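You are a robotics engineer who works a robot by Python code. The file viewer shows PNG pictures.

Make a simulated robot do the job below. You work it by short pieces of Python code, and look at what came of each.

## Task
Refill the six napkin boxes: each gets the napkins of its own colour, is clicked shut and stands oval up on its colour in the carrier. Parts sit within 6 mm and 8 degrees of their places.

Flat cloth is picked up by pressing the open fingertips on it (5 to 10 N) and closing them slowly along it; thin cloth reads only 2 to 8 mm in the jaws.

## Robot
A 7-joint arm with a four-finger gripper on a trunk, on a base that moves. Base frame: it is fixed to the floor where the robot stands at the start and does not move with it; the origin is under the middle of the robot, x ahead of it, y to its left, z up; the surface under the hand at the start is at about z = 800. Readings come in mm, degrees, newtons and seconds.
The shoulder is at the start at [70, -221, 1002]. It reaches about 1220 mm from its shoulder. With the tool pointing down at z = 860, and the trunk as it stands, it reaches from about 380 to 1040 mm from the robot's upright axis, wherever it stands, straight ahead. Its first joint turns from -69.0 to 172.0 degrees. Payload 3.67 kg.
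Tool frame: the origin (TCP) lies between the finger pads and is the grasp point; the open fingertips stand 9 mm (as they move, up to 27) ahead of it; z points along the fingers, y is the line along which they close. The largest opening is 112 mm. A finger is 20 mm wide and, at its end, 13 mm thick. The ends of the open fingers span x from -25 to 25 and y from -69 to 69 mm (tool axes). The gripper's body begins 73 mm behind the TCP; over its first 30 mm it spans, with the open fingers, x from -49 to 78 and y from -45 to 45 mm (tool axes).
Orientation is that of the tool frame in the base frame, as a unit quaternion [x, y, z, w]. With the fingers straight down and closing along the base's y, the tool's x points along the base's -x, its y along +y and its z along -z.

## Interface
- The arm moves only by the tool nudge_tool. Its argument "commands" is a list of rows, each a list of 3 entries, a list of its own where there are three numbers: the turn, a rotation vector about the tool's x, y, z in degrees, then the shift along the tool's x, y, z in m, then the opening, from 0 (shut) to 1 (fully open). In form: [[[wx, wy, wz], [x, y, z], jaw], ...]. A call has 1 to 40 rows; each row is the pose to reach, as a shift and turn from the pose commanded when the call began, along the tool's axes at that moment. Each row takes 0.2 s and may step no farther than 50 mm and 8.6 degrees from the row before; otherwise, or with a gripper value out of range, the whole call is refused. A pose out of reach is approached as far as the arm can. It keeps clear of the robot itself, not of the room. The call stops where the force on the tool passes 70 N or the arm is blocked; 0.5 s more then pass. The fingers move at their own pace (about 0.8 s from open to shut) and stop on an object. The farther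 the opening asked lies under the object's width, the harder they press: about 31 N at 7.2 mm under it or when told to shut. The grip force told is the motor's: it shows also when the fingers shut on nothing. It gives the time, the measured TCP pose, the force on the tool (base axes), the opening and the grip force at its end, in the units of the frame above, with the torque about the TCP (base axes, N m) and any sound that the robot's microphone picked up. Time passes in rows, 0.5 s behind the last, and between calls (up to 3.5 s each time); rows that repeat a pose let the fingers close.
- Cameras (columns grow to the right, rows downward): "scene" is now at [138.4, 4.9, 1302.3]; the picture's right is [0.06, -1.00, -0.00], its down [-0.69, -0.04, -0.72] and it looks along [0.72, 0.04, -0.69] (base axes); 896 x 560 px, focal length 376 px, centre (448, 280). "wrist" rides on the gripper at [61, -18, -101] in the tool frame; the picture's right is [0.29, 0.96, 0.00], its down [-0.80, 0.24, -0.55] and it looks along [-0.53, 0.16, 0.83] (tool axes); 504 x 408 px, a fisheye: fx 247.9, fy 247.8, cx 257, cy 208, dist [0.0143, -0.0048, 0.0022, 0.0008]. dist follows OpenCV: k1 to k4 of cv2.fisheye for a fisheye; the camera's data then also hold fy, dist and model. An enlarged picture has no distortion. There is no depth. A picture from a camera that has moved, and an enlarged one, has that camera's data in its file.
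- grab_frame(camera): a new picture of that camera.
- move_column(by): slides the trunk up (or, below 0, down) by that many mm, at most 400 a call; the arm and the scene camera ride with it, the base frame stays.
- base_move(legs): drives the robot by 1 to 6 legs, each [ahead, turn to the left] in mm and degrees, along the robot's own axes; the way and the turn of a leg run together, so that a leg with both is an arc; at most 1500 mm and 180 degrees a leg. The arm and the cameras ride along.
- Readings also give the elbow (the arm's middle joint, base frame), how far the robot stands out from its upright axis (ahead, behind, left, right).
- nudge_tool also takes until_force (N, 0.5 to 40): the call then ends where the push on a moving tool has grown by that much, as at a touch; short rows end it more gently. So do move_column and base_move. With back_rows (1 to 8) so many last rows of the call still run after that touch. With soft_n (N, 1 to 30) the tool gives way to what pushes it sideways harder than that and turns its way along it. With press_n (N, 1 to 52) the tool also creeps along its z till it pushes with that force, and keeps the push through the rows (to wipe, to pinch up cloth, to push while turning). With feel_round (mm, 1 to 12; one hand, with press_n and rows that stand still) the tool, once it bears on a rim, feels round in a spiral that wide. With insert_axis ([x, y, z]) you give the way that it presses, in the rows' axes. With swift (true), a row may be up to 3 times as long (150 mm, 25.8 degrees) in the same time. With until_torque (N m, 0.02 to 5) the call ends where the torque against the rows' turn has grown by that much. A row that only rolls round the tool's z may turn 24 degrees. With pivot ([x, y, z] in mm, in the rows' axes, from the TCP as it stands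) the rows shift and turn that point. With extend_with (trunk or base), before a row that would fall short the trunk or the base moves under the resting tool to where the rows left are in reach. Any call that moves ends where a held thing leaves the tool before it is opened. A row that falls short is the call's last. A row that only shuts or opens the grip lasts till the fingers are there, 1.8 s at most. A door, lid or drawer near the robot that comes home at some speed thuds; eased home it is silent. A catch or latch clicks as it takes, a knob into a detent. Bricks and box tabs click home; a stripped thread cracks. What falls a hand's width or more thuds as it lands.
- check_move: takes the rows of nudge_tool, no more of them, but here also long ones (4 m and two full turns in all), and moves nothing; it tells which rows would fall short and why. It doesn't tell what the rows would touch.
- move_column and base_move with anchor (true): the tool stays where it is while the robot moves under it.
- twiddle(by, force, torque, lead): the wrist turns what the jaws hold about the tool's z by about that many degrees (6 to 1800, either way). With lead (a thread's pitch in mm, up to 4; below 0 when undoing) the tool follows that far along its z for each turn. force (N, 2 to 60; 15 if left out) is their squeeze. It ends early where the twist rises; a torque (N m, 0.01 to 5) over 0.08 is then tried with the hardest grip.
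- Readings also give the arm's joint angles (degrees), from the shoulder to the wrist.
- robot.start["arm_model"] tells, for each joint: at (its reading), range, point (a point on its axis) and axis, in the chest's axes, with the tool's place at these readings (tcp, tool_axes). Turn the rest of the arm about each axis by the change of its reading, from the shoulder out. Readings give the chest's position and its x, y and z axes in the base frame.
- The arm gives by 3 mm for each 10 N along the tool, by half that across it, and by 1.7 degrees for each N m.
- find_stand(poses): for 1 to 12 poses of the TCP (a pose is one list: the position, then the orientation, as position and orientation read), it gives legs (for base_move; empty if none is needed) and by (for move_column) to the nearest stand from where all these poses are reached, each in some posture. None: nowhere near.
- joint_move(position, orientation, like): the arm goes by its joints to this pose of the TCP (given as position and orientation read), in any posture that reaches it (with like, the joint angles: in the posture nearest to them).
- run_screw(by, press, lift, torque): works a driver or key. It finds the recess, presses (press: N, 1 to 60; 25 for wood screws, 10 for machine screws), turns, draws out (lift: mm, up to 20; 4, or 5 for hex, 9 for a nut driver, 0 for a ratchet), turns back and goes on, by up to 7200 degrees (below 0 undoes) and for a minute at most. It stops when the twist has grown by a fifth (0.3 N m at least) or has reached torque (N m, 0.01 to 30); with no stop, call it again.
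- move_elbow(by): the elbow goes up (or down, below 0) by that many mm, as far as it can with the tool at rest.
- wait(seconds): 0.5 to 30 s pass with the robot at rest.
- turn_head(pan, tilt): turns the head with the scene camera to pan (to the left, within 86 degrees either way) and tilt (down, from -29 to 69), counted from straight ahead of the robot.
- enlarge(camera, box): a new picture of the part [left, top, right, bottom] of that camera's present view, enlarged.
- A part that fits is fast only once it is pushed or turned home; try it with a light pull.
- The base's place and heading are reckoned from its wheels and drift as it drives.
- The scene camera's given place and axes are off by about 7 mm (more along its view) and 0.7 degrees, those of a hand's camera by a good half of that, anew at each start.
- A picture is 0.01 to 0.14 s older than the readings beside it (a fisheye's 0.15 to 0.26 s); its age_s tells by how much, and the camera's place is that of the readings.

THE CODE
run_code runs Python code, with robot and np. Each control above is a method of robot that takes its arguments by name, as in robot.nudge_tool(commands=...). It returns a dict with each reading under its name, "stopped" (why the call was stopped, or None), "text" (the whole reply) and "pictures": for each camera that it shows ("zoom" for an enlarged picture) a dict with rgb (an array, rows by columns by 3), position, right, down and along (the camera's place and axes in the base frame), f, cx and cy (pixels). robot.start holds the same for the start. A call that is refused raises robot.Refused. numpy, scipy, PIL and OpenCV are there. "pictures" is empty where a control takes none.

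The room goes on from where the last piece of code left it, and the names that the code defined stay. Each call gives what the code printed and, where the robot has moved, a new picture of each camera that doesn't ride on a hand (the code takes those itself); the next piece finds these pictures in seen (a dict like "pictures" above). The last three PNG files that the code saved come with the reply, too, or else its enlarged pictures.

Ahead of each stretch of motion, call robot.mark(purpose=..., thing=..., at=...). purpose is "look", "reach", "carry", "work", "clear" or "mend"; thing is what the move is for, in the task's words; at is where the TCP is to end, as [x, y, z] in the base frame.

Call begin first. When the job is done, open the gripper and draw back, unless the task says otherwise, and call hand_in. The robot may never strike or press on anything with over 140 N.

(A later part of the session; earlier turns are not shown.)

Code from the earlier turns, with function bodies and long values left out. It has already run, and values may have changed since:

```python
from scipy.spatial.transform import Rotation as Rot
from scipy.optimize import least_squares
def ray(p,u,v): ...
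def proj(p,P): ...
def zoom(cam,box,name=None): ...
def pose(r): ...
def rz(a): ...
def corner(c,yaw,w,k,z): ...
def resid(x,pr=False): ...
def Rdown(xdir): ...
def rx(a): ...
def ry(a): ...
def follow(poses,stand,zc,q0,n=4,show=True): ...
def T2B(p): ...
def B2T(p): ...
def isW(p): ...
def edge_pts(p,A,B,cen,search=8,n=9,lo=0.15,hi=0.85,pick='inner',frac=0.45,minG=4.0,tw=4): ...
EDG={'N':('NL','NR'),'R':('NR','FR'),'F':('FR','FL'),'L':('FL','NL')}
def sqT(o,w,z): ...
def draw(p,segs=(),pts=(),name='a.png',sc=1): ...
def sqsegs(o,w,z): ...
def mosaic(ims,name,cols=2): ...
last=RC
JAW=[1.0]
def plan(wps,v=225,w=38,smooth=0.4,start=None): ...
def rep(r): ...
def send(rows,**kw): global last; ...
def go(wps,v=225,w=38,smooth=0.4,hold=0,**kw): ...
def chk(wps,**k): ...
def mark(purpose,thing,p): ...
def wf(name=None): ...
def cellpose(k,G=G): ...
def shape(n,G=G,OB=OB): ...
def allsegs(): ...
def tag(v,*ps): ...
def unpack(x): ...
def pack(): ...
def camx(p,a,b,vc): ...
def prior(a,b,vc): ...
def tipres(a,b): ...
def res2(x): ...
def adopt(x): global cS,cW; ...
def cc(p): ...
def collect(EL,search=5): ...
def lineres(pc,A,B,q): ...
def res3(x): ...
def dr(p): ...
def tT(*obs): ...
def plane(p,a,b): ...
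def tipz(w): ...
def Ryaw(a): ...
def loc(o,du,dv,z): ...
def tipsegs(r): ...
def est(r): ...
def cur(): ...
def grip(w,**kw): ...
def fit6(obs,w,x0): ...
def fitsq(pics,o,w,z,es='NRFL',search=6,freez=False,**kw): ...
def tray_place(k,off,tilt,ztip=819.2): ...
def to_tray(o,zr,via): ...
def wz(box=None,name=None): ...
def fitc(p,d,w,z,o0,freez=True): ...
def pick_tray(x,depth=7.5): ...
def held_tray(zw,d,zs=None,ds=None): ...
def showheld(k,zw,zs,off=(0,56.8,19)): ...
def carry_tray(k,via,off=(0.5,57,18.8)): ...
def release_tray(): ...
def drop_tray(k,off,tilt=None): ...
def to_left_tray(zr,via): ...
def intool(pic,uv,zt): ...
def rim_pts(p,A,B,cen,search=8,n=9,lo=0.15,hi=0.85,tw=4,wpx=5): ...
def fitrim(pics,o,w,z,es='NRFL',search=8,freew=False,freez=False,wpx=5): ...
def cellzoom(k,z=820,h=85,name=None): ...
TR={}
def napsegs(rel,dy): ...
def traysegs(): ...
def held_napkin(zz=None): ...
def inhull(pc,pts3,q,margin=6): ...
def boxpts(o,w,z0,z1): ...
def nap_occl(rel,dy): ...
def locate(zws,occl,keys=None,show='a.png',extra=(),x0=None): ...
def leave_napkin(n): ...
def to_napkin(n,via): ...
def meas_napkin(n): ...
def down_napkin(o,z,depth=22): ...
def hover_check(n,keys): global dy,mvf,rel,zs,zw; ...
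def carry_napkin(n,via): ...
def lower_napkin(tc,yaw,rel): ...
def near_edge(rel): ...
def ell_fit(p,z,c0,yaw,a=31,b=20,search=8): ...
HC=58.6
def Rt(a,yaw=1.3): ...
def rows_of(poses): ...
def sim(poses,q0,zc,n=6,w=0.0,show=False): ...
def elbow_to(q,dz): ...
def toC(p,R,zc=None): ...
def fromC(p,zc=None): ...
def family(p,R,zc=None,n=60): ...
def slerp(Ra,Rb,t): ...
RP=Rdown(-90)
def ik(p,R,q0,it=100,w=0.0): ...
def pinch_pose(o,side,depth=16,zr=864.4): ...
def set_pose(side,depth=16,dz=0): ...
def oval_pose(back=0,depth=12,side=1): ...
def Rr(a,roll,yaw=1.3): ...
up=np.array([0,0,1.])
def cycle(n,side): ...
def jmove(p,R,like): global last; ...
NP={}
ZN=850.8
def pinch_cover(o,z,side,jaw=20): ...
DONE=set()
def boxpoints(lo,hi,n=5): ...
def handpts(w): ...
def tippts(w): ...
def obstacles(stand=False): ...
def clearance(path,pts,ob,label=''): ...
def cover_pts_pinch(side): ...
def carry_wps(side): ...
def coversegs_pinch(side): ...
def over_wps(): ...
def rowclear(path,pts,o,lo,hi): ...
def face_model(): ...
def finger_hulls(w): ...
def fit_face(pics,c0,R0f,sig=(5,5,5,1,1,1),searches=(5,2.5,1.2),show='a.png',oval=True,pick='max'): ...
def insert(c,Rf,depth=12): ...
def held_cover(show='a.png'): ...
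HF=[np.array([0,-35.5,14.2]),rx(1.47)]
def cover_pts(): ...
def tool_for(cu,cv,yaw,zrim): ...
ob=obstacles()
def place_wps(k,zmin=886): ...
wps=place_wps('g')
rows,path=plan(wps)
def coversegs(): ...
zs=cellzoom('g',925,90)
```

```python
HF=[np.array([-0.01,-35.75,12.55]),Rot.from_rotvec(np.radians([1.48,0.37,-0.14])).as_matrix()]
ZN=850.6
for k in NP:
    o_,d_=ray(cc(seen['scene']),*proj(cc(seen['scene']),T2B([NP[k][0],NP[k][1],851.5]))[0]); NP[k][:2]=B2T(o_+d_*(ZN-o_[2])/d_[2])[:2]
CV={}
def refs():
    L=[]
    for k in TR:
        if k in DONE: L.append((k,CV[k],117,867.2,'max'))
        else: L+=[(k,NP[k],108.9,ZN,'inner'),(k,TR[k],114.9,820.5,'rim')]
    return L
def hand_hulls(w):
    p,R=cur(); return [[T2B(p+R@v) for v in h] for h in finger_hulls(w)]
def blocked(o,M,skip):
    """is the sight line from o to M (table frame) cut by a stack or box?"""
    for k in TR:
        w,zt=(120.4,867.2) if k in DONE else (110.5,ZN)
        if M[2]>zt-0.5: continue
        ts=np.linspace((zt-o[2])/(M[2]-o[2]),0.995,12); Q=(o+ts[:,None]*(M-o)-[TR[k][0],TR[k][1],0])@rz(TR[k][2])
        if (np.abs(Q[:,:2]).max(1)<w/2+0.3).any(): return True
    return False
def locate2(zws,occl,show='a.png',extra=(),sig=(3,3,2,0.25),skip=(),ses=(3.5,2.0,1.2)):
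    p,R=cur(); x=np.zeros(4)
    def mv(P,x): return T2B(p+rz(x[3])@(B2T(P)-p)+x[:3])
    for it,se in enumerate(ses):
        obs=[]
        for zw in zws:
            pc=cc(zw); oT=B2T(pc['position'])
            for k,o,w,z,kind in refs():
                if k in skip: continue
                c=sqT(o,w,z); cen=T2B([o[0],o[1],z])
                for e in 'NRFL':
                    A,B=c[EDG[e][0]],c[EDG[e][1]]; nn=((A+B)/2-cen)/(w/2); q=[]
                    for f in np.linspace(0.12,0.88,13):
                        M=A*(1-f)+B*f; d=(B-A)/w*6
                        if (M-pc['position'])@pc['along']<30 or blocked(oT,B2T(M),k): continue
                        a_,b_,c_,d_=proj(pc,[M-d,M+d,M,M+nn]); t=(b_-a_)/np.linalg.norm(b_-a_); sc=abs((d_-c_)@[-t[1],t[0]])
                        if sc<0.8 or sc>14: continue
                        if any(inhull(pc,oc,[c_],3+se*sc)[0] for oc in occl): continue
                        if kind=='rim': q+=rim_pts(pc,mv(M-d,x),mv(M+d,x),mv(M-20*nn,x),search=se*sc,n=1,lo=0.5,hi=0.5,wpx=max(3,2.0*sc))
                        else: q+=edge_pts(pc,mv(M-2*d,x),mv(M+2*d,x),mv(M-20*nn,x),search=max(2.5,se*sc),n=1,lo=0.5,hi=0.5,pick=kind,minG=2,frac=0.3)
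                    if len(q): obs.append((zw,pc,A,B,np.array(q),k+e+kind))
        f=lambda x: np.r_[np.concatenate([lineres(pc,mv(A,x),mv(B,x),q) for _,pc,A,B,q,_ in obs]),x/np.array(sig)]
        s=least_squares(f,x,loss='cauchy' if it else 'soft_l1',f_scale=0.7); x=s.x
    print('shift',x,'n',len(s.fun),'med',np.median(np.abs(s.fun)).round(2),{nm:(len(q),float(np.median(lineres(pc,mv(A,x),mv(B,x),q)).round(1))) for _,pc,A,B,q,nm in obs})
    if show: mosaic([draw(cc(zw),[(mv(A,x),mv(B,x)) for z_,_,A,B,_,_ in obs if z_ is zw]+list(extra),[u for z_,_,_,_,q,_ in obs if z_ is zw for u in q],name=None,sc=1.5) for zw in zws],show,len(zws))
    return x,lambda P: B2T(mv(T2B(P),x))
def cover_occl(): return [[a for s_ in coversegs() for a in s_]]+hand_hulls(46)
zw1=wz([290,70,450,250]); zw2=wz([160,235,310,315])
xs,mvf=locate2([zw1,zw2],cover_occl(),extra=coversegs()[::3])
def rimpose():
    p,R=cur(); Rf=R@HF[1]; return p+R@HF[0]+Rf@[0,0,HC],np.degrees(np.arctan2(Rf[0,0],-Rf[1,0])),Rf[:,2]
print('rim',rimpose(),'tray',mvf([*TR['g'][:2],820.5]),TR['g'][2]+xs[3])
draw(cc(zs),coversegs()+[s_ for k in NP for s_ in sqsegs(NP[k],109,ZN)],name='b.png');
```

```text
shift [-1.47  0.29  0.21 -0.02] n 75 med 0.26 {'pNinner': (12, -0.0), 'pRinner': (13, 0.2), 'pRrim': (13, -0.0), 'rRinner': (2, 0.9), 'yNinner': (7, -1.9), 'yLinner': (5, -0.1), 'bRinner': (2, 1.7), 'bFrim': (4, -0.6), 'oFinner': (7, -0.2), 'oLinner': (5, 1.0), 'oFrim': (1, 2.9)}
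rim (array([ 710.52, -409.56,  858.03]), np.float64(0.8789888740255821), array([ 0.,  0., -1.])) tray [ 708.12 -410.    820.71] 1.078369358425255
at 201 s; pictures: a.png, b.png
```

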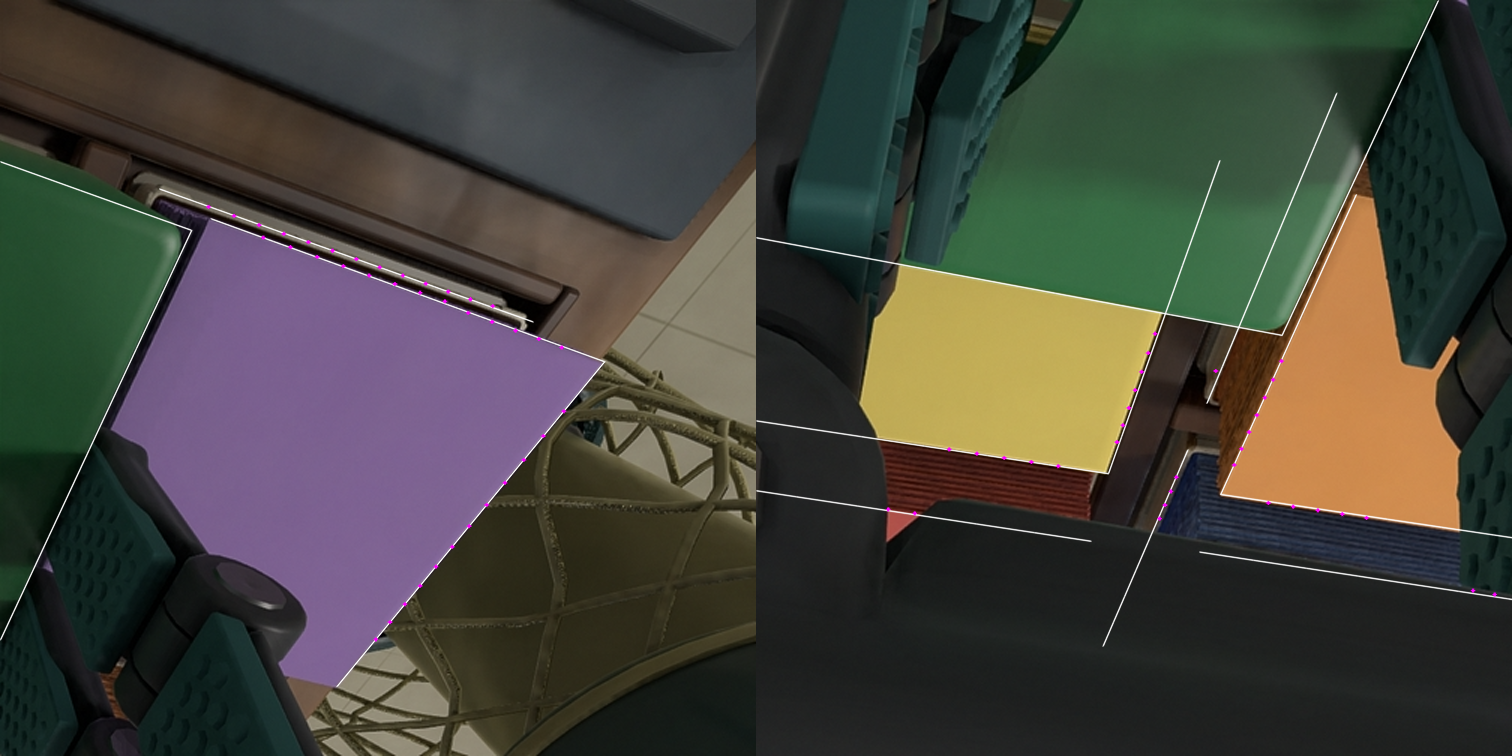

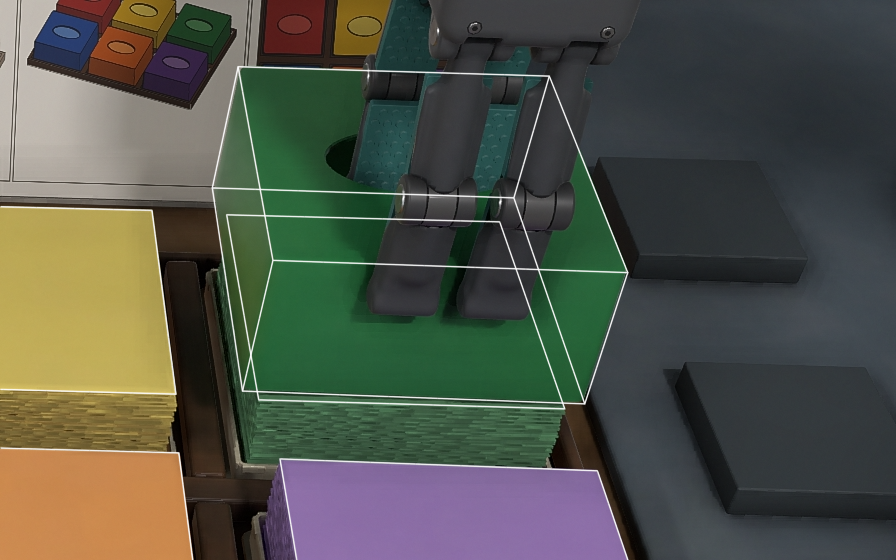

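```python
def lower_cover(tc,yaw,dz_list,uf=3):
    W=[(*tool_for(tc[0],tc[1],yaw,tc[2]+dz),None,v) for dz,v in dz_list]
    go(W,smooth=0.2,until_force=uf); print('rim over base rim',rimpose()[0]-tc,rimpose()[1:])
tc=mvf([*TR['g'][:2],820.5]); yw=TR['g'][2]+xs[3]
lower_cover(tc,yw,[(33,12),(25,20),(3,25)])
zw1=wz([290,70,470,260]); zw2=wz([160,235,310,315])
xs,mvf=locate2([zw1,zw2],cover_occl(),extra=coversegs()[::3])
print('rim',rimpose(),'tray',mvf([*TR['g'][:2],820.5]),TR['g'][2]+xs[3])
zs=cellzoom('g',890,80); draw(cc(zs),coversegs()+sqsegs(TR['g'],114.9,820.5),name='b.png'); wz([90,15,350,120],'c.png');
```

```text
t 203.3 T [ 671.66 -412.65  895.4 ] x [ 0.02 -1.   -0.01] z [-0.03  0.01 -1.  ] F [-0.16  0.39 -1.  ] Tq [ 0.02 -0.01  0.  ] w 46.0 gf 27.5 stop None q [137.  38.  45. 116. -60. -66. -34.]
   >> joints allow a turn about the tool's z of: [270.0, -140.0]
rim over base rim [-0.89 -1.72  2.35] (np.float64(1.3882980520176547), array([-0.,  0., -1.]))
shift [-1.63 -0.46 -0.58 -0.06] n 75 med 0.25 {'pNinner': (13, 0.0), 'pRinner': (13, -0.3), 'pFinner': (4, -0.3), 'pLinner': (1, -0.2), 'pRrim': (13, 0.3), 'yNinner': (10, 0.1), 'oFinner': (10, -2.2), 'oFrim': (7, 1.1)}
rim (array([ 707.23, -411.72,  823.07]), np.float64(1.3882980520176547), array([-0.,  0., -1.])) tray [ 707.97 -410.78  819.92] 1.0339345114579144
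at 203 s; pictures: scene, a.png, b.png, c.png
```

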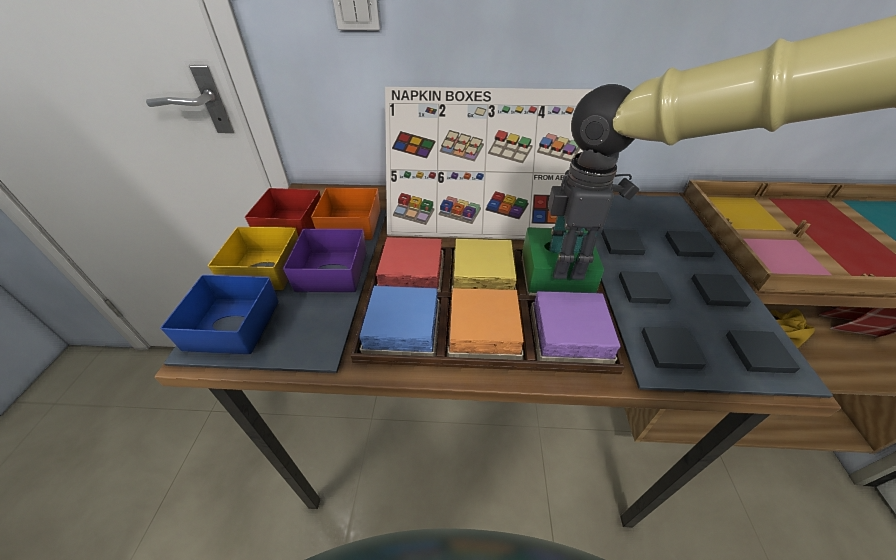

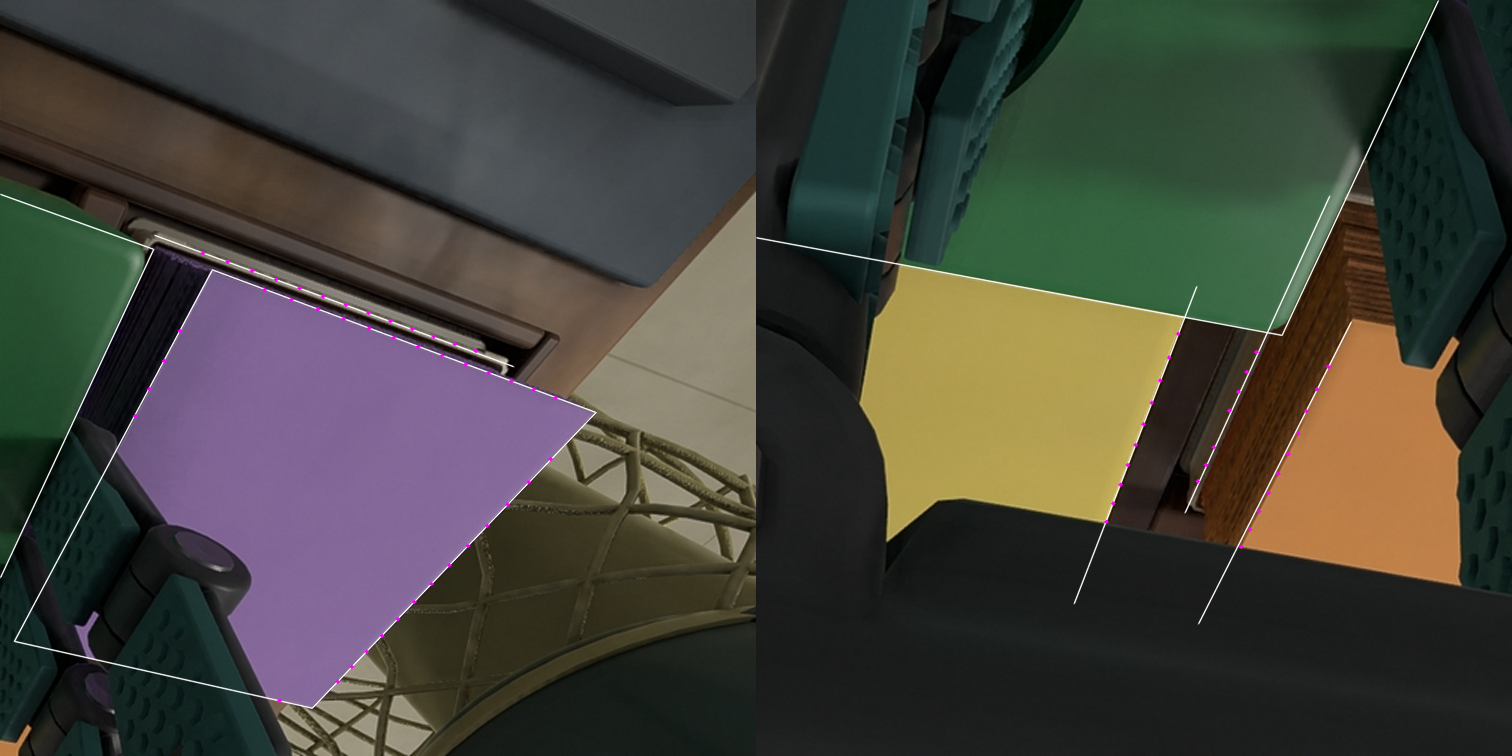

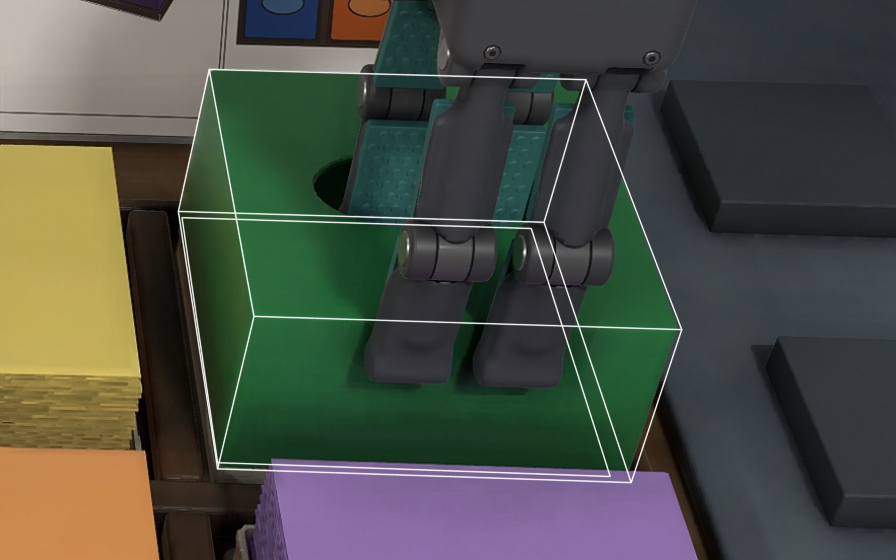

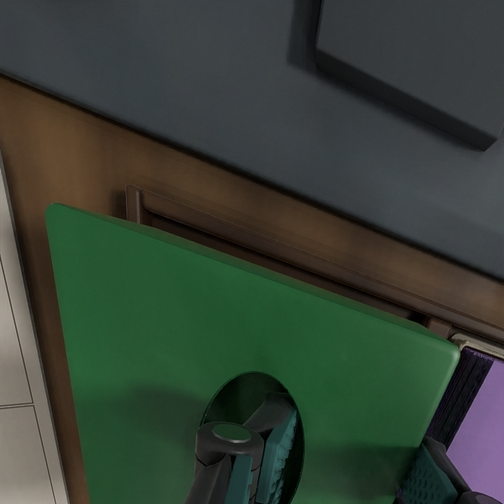

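```python
tc=mvf([*TR['g'][:2],820.5]); yw=TR['g'][2]+xs[3]
mark('work','green box cover, pressed shut',tool_for(tc[0],tc[1],yw,808.8)[0])
lower_cover(tc,yw,[(1.8,5),(-11,10)],uf=6)
zs=cellzoom('g',890,80); draw(cc(zs),coversegs()+sqsegs(TR['g'],114.9,820.5),name='b.png'); wz([90,15,350,120],'c.png');
```

```text
t 205.7 T [ 673.28 -411.94  880.6 ] x [ 0.01 -1.    0.  ] z [-0.03 -0.   -1.  ] F [-1.07  0.79 -0.1 ] Tq [0.01 0.07 0.03] w 46.0 gf 27.6 stop None q [135.  37.  45. 116. -61. -66. -33.]
   >> joints allow a turn about the tool's z of: [270.0, -140.0]
rim over base rim [  0.92  -1.05 -10.9 ] (np.float64(0.8854276411484305), array([-0.  , -0.01, -1.  ]))
at 206 s; pictures: scene, b.png, c.png
```

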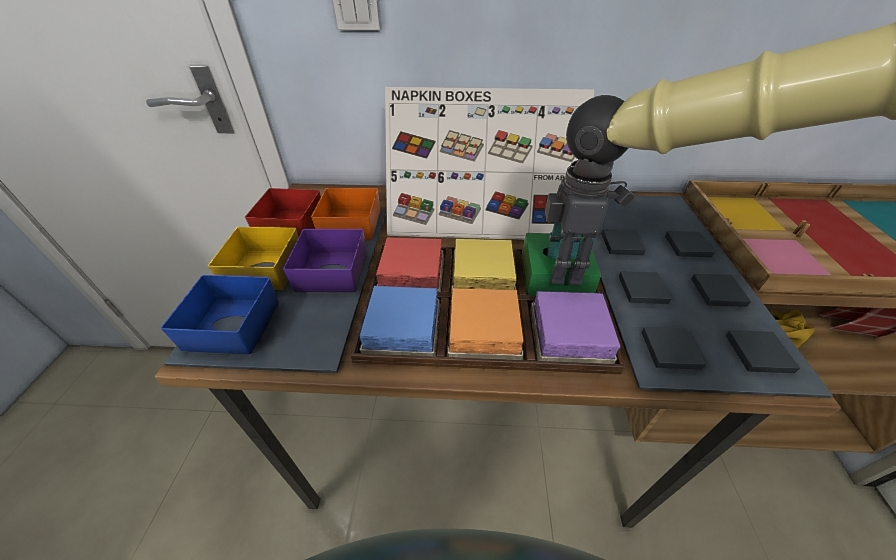

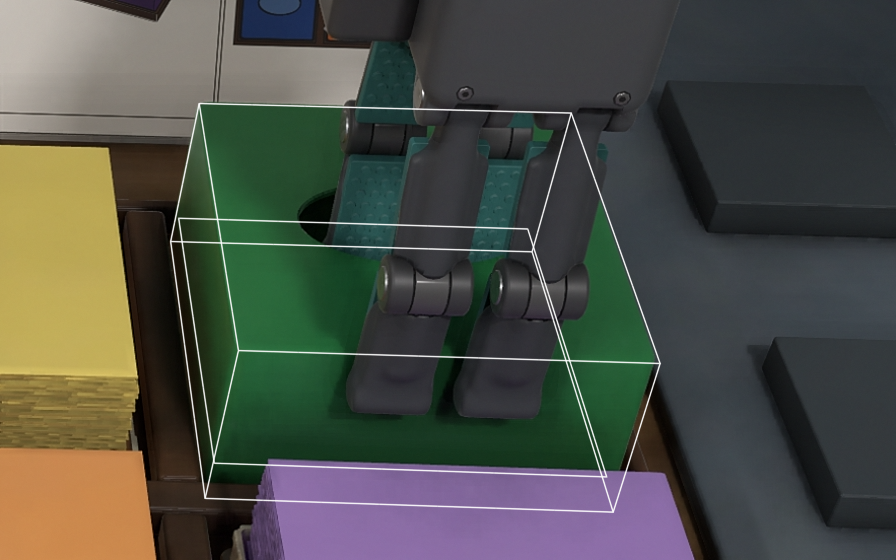

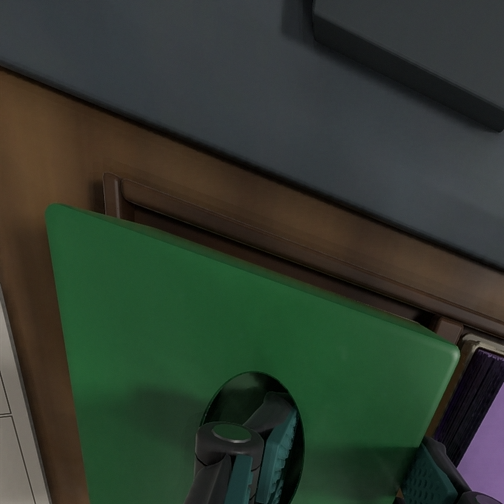

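```python
p,R=cur()
go([(p-up*9,None,None,8)],smooth=0.2,until_force=20)
print(last['text']); print('rim over base rim',rimpose()[0]-tc)
zs=cellzoom('g',890,80); draw(cc(zs),coversegs()+sqsegs(TR['g'],114.9,820.5),name='b.png'); zw=wz([95,0,345,270]); draw(cc(zw),coversegs(),name='c.png',sc=1.8);
```

```text
t 207.3 T [ 673.33 -410.32  880.5 ] x [ 0.02 -1.   -0.  ] z [-0.02  0.   -1.  ] F [-1.05 -0.41 16.3 ] Tq [ 0.03 -0.03  0.12] w 46.0 gf 27.1 stop None q [135.  37.  45. 116. -61. -65. -33.]
   >> joints allow a turn about the tool's z of: [270.0, -140.0]
t: 207.3
position: [781.1, -107.8, 880.5]
orientation: [0.841, -0.541, -0.006, 0.008]
force: [-0.8, -0.8, 16.3]
wrist_torque: [0.04, -0.01, 0.12]
gripper_width: 46.0
grip_force: 27.1
joint angles: [135.3, 37.1, 44.7, 116.0, -61.0, -65.3, -33.1]
elbow: [690.5, -538.0, 1288.2]
joints allow a turn about the tool's z of: [270.0, -140.0]
trunk travel left (down, up): [-451.0, 389.0]
robot x, y, heading: [124.9, -228.6, 23.7]
stands out: [714.0, 280.0, 300.0, 610.0]
chest position: [125.7, -223.1, 1002.6]
chest axes: [[0.9165, 0.4001, 0.0009], [-0.4001, 0.9165, 0.0003], [-0.0007, -0.0006, 1.0]]
head pan, tilt: [3.3, 43.6]
rim over base rim [  1.09   0.99 -11.48]
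at 207 s; pictures: scene, b.png, c.png
```

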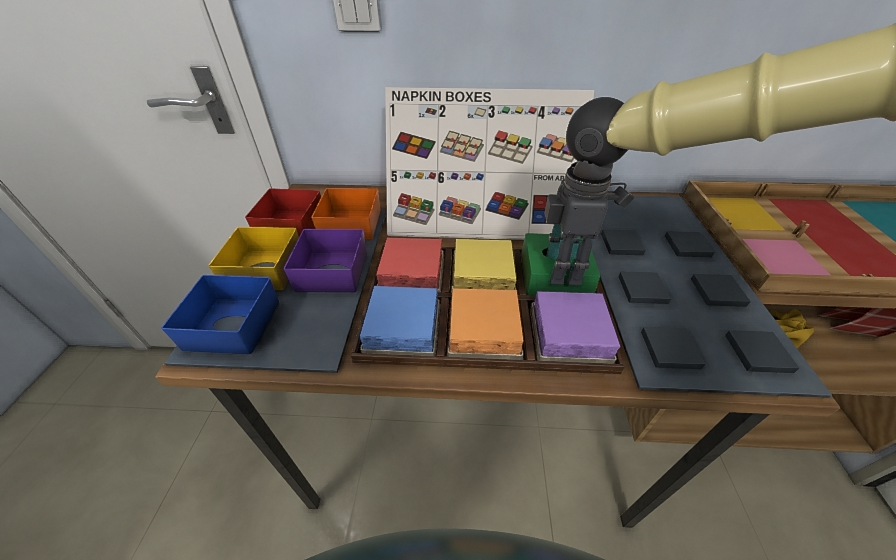

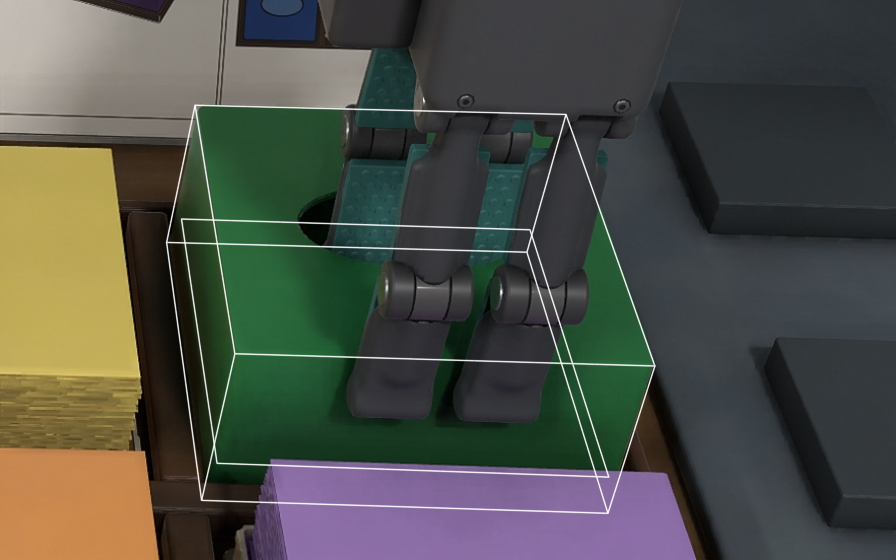

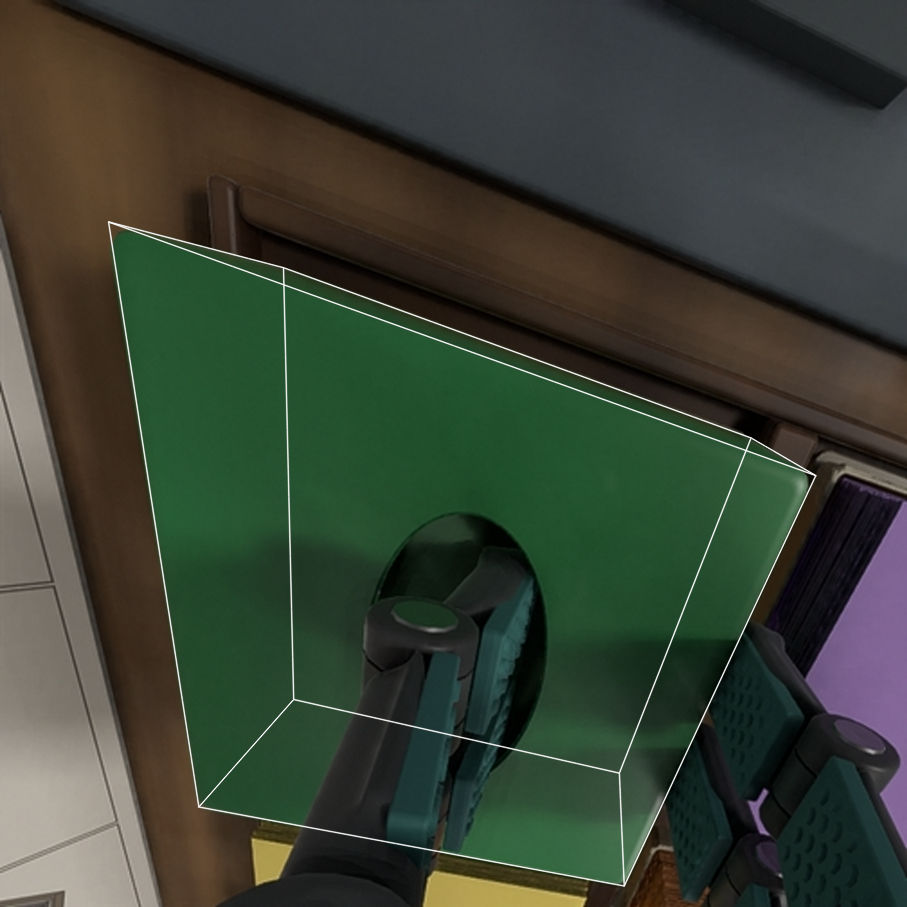

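```python
def rel(dp,jaw=None,n=4,**kw):
    p,R=cur(); j=JAW[0] if jaw is None else jaw/112
    return send([[[0,0,0],(R.T@np.array(dp,float)*(i+1)/n/1000).round(5).tolist(),j] for i in range(n)],**kw)
rel([0,0,-7],n=5); print('rim over base rim',rimpose()[0]-tc)
zw=wz([95,0,345,270]); draw(cc(zw),coversegs(),name='c.png',sc=1.8);
```

```text
t 208.4 T [ 673.16 -410.47  880.4 ] x [ 0.02 -1.   -0.01] z [-0.02  0.01 -1.  ] F [-1.04 -3.91 33.8 ] Tq [ 0.06 -0.05  0.2 ] w 46.0 gf 27.5 stop None q [135.  37.  45. 116. -61. -65. -33.]
   >> joints allow a turn about the tool's z of: [270.0, -140.0]
rim over base rim [  0.83   0.93 -11.36]
at 208 s; pictures: scene, c.png
```

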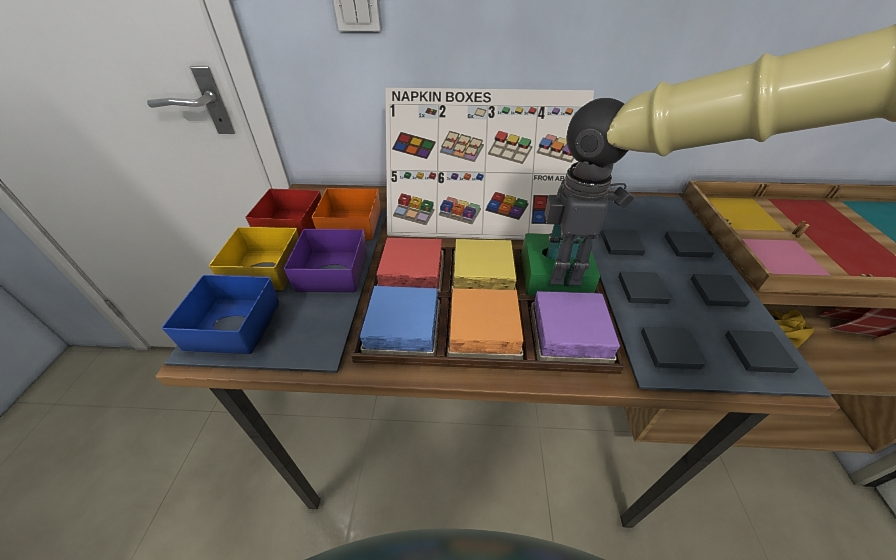

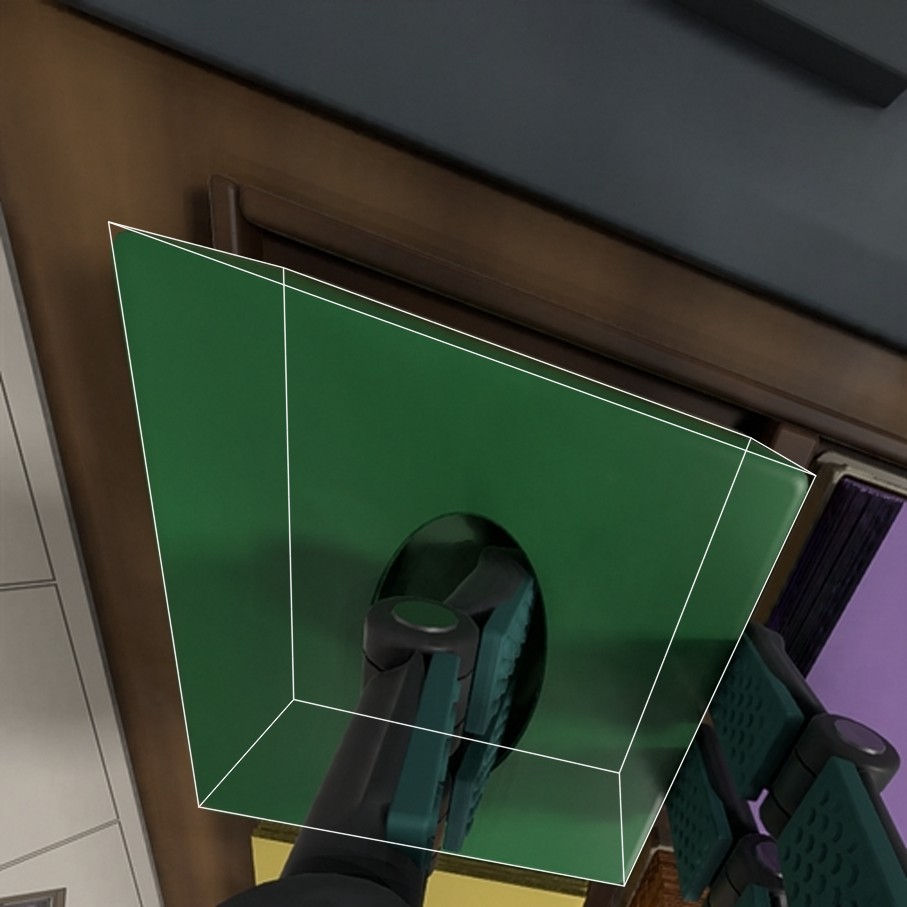

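```python
print(last.keys())
rel([0,-0.7,-6],n=5); print('rim over base rim',rimpose()[0]-tc)
zw=wz([95,0,345,270]); draw(cc(zw),coversegs(),name='c.png',sc=1.8); zoom('scene',[515,225,615,305],'b.png');
```

```text
dict_keys(['stopped', 'text', 't', 'position', 'orientation', 'force', 'wrist_torque', 'gripper_width', 'grip_force', 'joint angles', 'elbow', "joints allow a turn about the tool's z of", 'trunk travel left (down, up)', 'robot x, y, heading', 'stands out', 'chest position', 'chest axes', 'head pan, tilt', 'pictures'])
t 209.5 T [ 672.98 -410.39  880.2 ] x [ 0.01 -1.   -0.  ] z [-0.01  0.   -1.  ] F [-2.76 -5.34 47.5 ] Tq [ 0.03 -0.21  0.16] w 46.0 gf 28.1 stop None q [135.  37.  44. 116. -61. -65. -33.]
   >> joints allow a turn about the tool's z of: [270.0, -140.0]
rim over base rim [  1.2    0.04 -11.25]
at 210 s; pictures: scene, c.png, b.png
```

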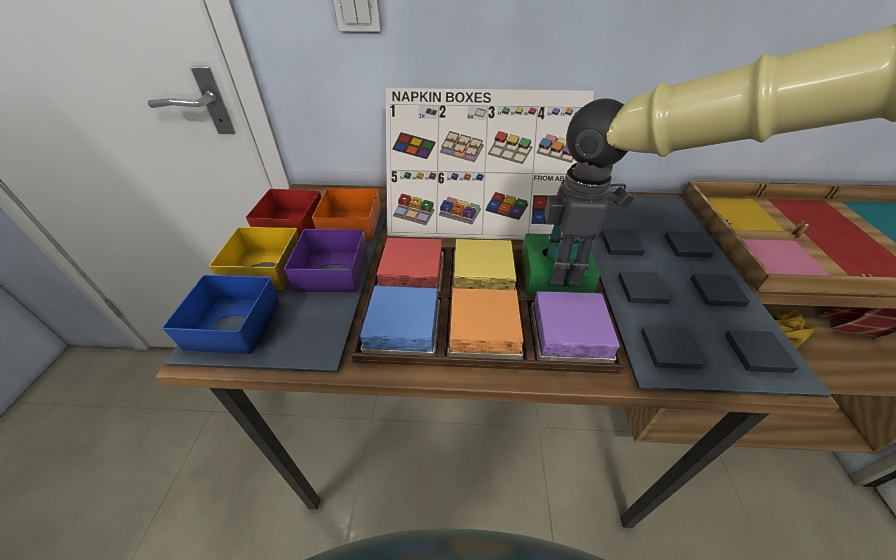

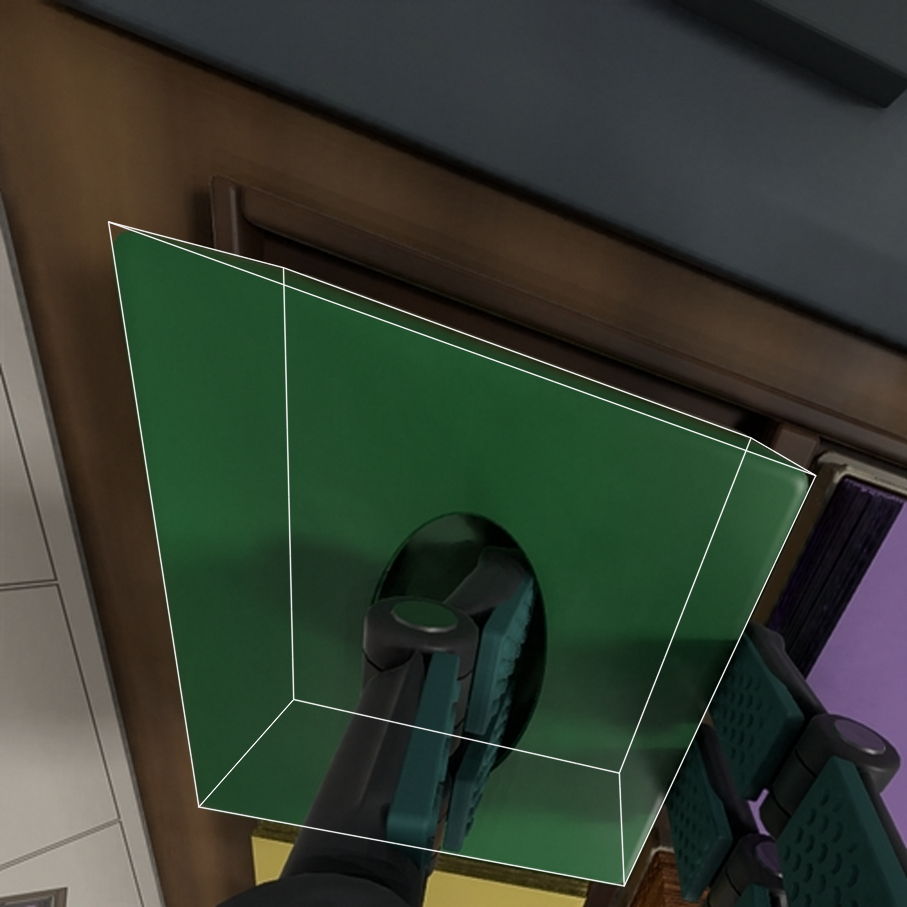

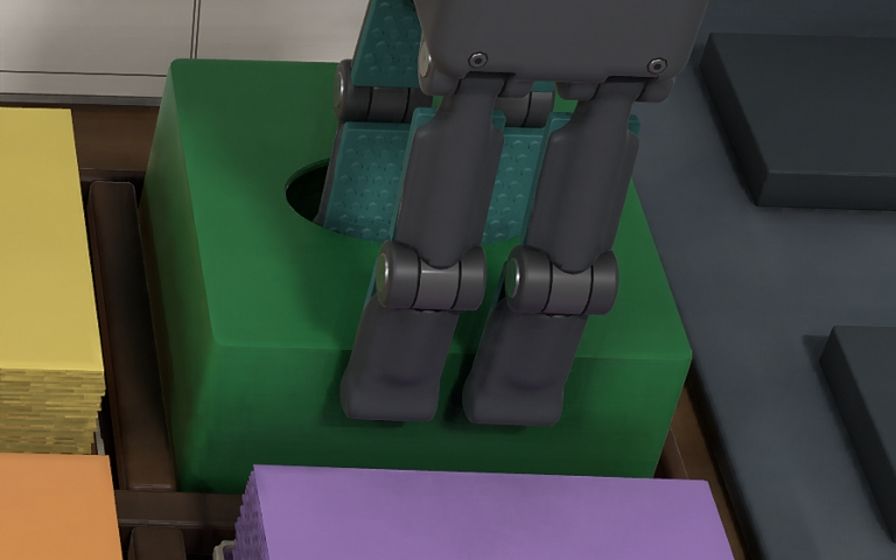

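```python
p,R=cur(); up_t=lambda d:(R.T@np.array([0,0.7,d])/1000).round(5).tolist()
rows=[[[0,0,0],up_t(d),JAW[0]] for d in (6,12,18,23,27,27,27,27,27,27,27)]
send(rows); print('rim over base rim',rimpose()[0]-tc)
zw=wz([95,0,345,270],'c.png'); zoom('scene',[515,225,615,305],'b.png'); wz([170,110,260,220],'a.png');
```

```text
t 211.8 T [ 674.   -412.03  886.6 ] x [ 0.01 -1.   -0.  ] z [-0.02  0.   -1.  ] F [-0.37 -0.6  -1.5 ] Tq [-0.01  0.03  0.02] w 46.0 gf 27.5 stop None q [136.  37.  45. 116. -60. -66. -33.]
   >> mean force: [0.16, 0.03, -0.66]
   >> joints allow a turn about the tool's z of: [270.0, -140.0]
rim over base rim [ 1.58 -0.67 -5.4 ]
at 212 s; pictures: scene, c.png, b.png, a.png
```

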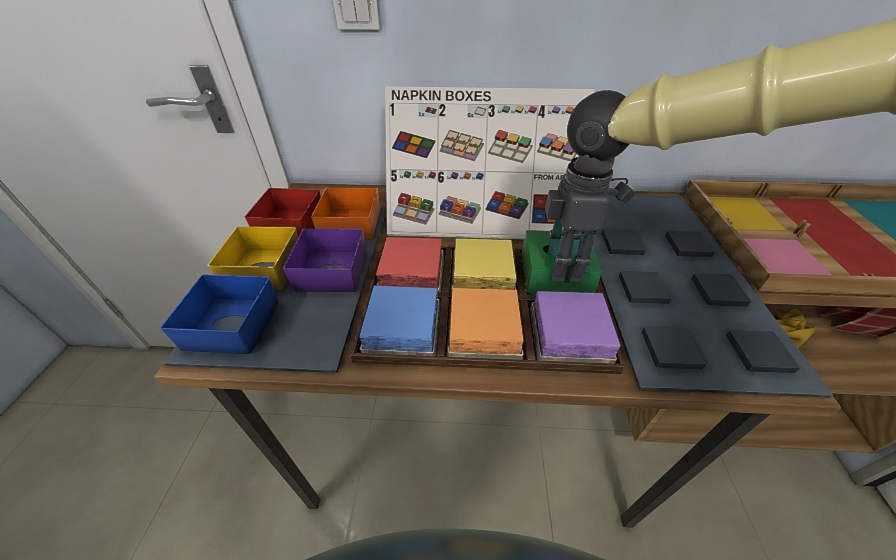

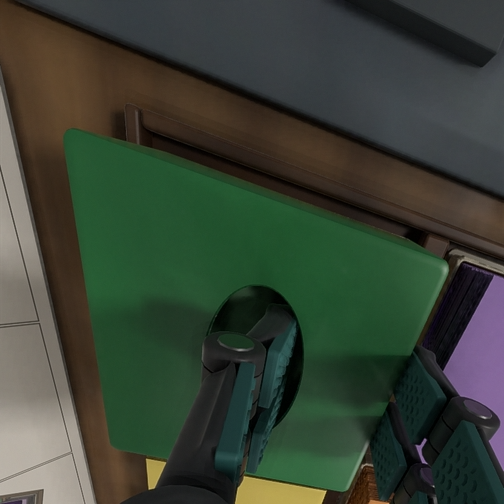

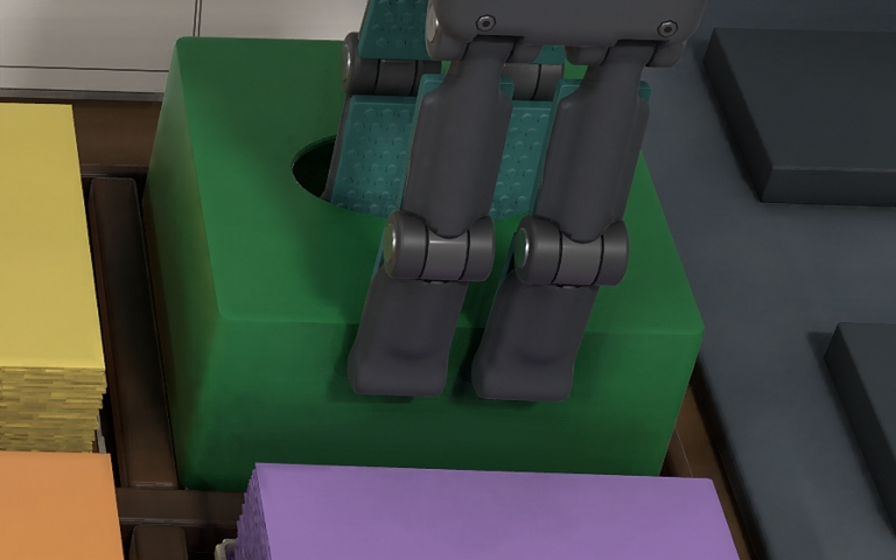

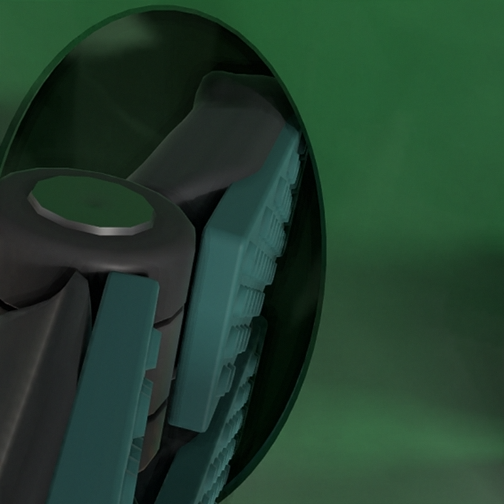

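```python
last=robot.wait(seconds=2); rep(last)
za=wz([120,15,330,110],'a.png'); zoom('scene',[518,235,568,300],'b.png'); zoom('scene',[575,235,625,300],'c.png');
```

```text
t 213.8 T [ 674.   -412.03  886.4 ] x [ 0.01 -1.   -0.  ] z [-0.02  0.   -1.  ] F [ 0.74  0.44 -0.4 ] Tq [ 0.01 -0.01  0.01] w 46.0 gf 27.5 stop None q [136.  37.  45. 116. -60. -66. -33.]
   >> mean force: [-0.14, 0.18, -0.64]
at 214 s; pictures: scene, a.png, b.png, c.png
```

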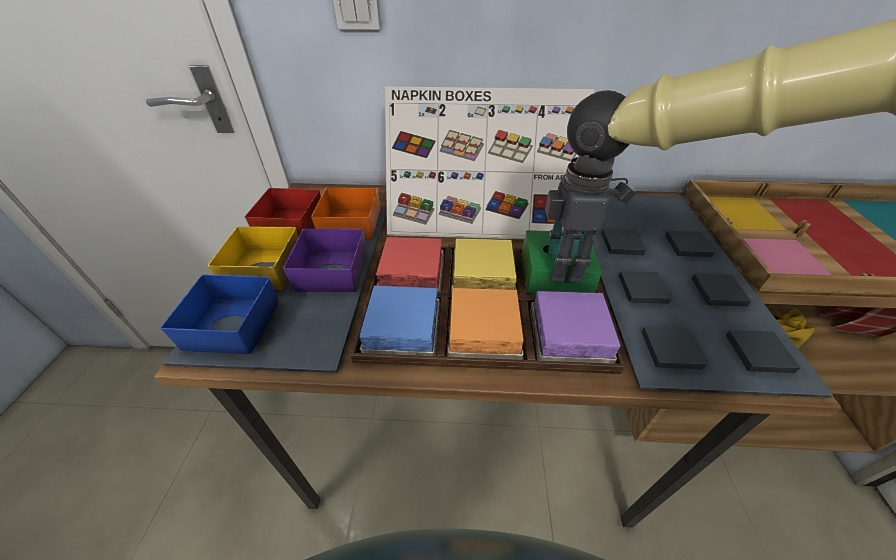

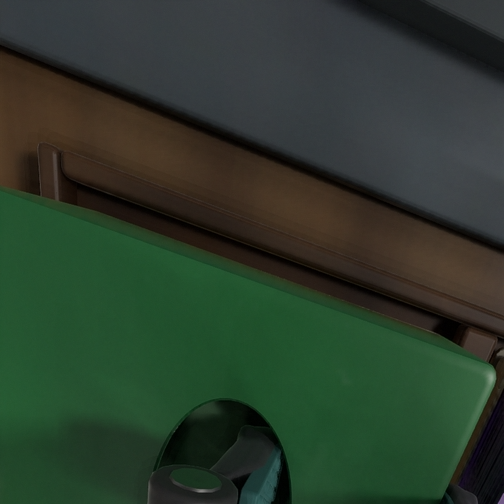

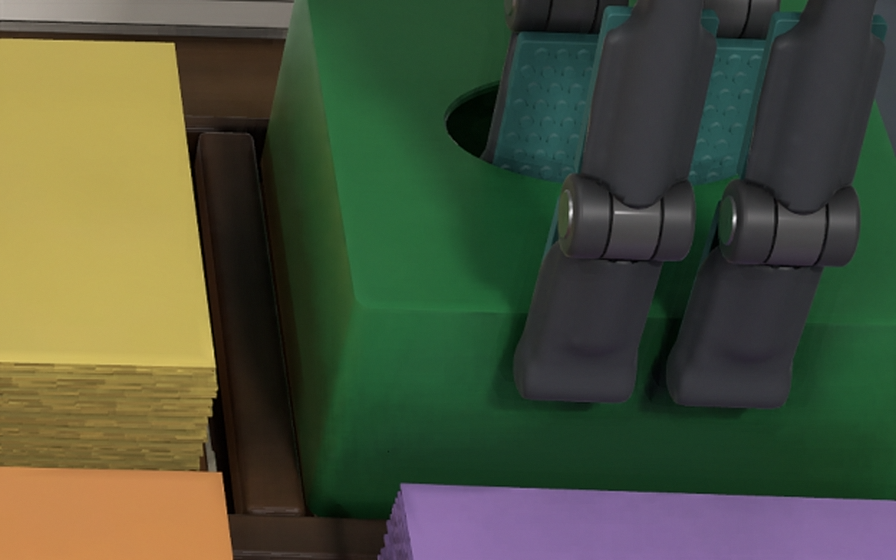

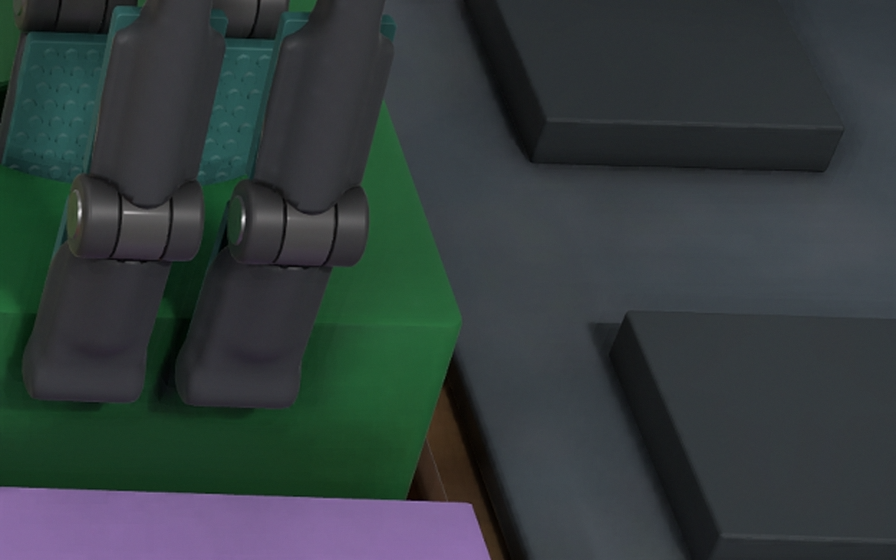

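```python
rel([0,0,-5.5],n=2)
grip(56)
p,R=cur(); cc_=p+R@HF[0]; Rl=rz(1.1)@RP; print(cc_)
top=867.2; wj=70; zp=top+tipz(wj)
mark('work','green box cover, pressed shut',[cc_[0],cc_[1],zp])
go([(p+up*19,None,56,50),((cc_[0],cc_[1],zp+7),Rl,wj,90),((cc_[0],cc_[1],zp+2),None,None,30)],smooth=0.2)
go([((cc_[0],cc_[1],zp-20),Rl,None,15)],smooth=0.2,until_force=40)
print(last['text']); zoom('scene',[515,215,615,305],'b.png');
```

```text
t 214.7 T [ 674.02 -410.73  881.7 ] x [ 0.01 -1.    0.  ] z [-0.02 -0.   -1.  ] F [-0.12 -1.04 -0.1 ] Tq [-0.03  0.03 -0.01] w 46.0 gf 27.5 stop None q [136.  37.  45. 116. -61. -66. -33.]
   >> joints allow a turn about the tool's z of: [270.0, -140.0]
t 215.2 T [ 672.78 -410.84  880.5 ] x [ 0.01 -1.   -0.  ] z [-0.02  0.   -1.  ] F [-0.62 -0.17 -0.3 ] Tq [-0.02  0.02 -0.01] w 56.4 gf 0.0 stop None q [136.  37.  45. 116. -60. -66. -33.]
   >> mean force: [0.08, -0.12, -0.23]
   >> joints allow a turn about the tool's z of: [270.0, -140.0]
[ 708.69 -409.99  867.56]
t 216.7 T [ 709.97 -410.33  893.4 ] x [ 0.02 -1.   -0.  ] z [-0.  0. -1.] F [ 0.47 -1.18  1.6 ] Tq [-0.01 -0.05  0.01] w 69.6 gf 0.0 stop None q [134.  36.  46. 111. -60. -66. -36.]
   >> joints allow a turn about the tool's z of: [270.0, -140.0]
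t 219.1 T [ 710.97 -411.53  888.9 ] x [ 0.02 -1.   -0.  ] z [ 0.  0. -1.] F [-0.41 -0.69  0.1 ] Tq [ 0.02 -0.04 -0.01] w 82.9 gf 1.0 stop stopped in row 9: the force on the tool changed by as much as was asked; the commanded pose now lies on the row's line, as far along as the tool got q [135.  35.  45. 111. -60. -66. -36.]
   >> joints allow a turn about the tool's z of: [270.0, -140.0]
   >> heard: snap
   >> stopped in row 9: the force on the tool changed by as much as was asked; the commanded pose now lies on the row's line, as far along as the tool got
t: 219.1
position: [816.1, -93.9, 888.9]
orientation: [0.842, -0.54, 0.0, -0.001]
force: [-0.1, -0.8, 0.1]
wrist_torque: [0.04, -0.03, -0.01]
gripper_width: 82.9
grip_force: 1.0
joint angles: [134.6, 35.4, 44.7, 111.4, -60.3, -65.5, -36.2]
elbow: [694.5, -523.6, 1293.2]
joints allow a turn about the tool's z of: [270.0, -140.0]
trunk travel left (down, up): [-452.0, 388.0]
robot x, y, heading: [124.9, -228.6, 23.7]
stands out: [746.0, 280.0, 300.0, 597.0]
chest position: [126.4, -223.5, 1002.2]
chest axes: [[0.9164, 0.4003, 0.0], [-0.4003, 0.9164, 0.0001], [0.0001, -0.0001, 1.0]]
head pan, tilt: [3.3, 43.6]
heard: snap
stopped in row 9: the force on the tool changed by as much as was asked; the commanded pose now lies on the row's line, as far along as the tool got
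at 219 s; pictures: scene, b.png
```

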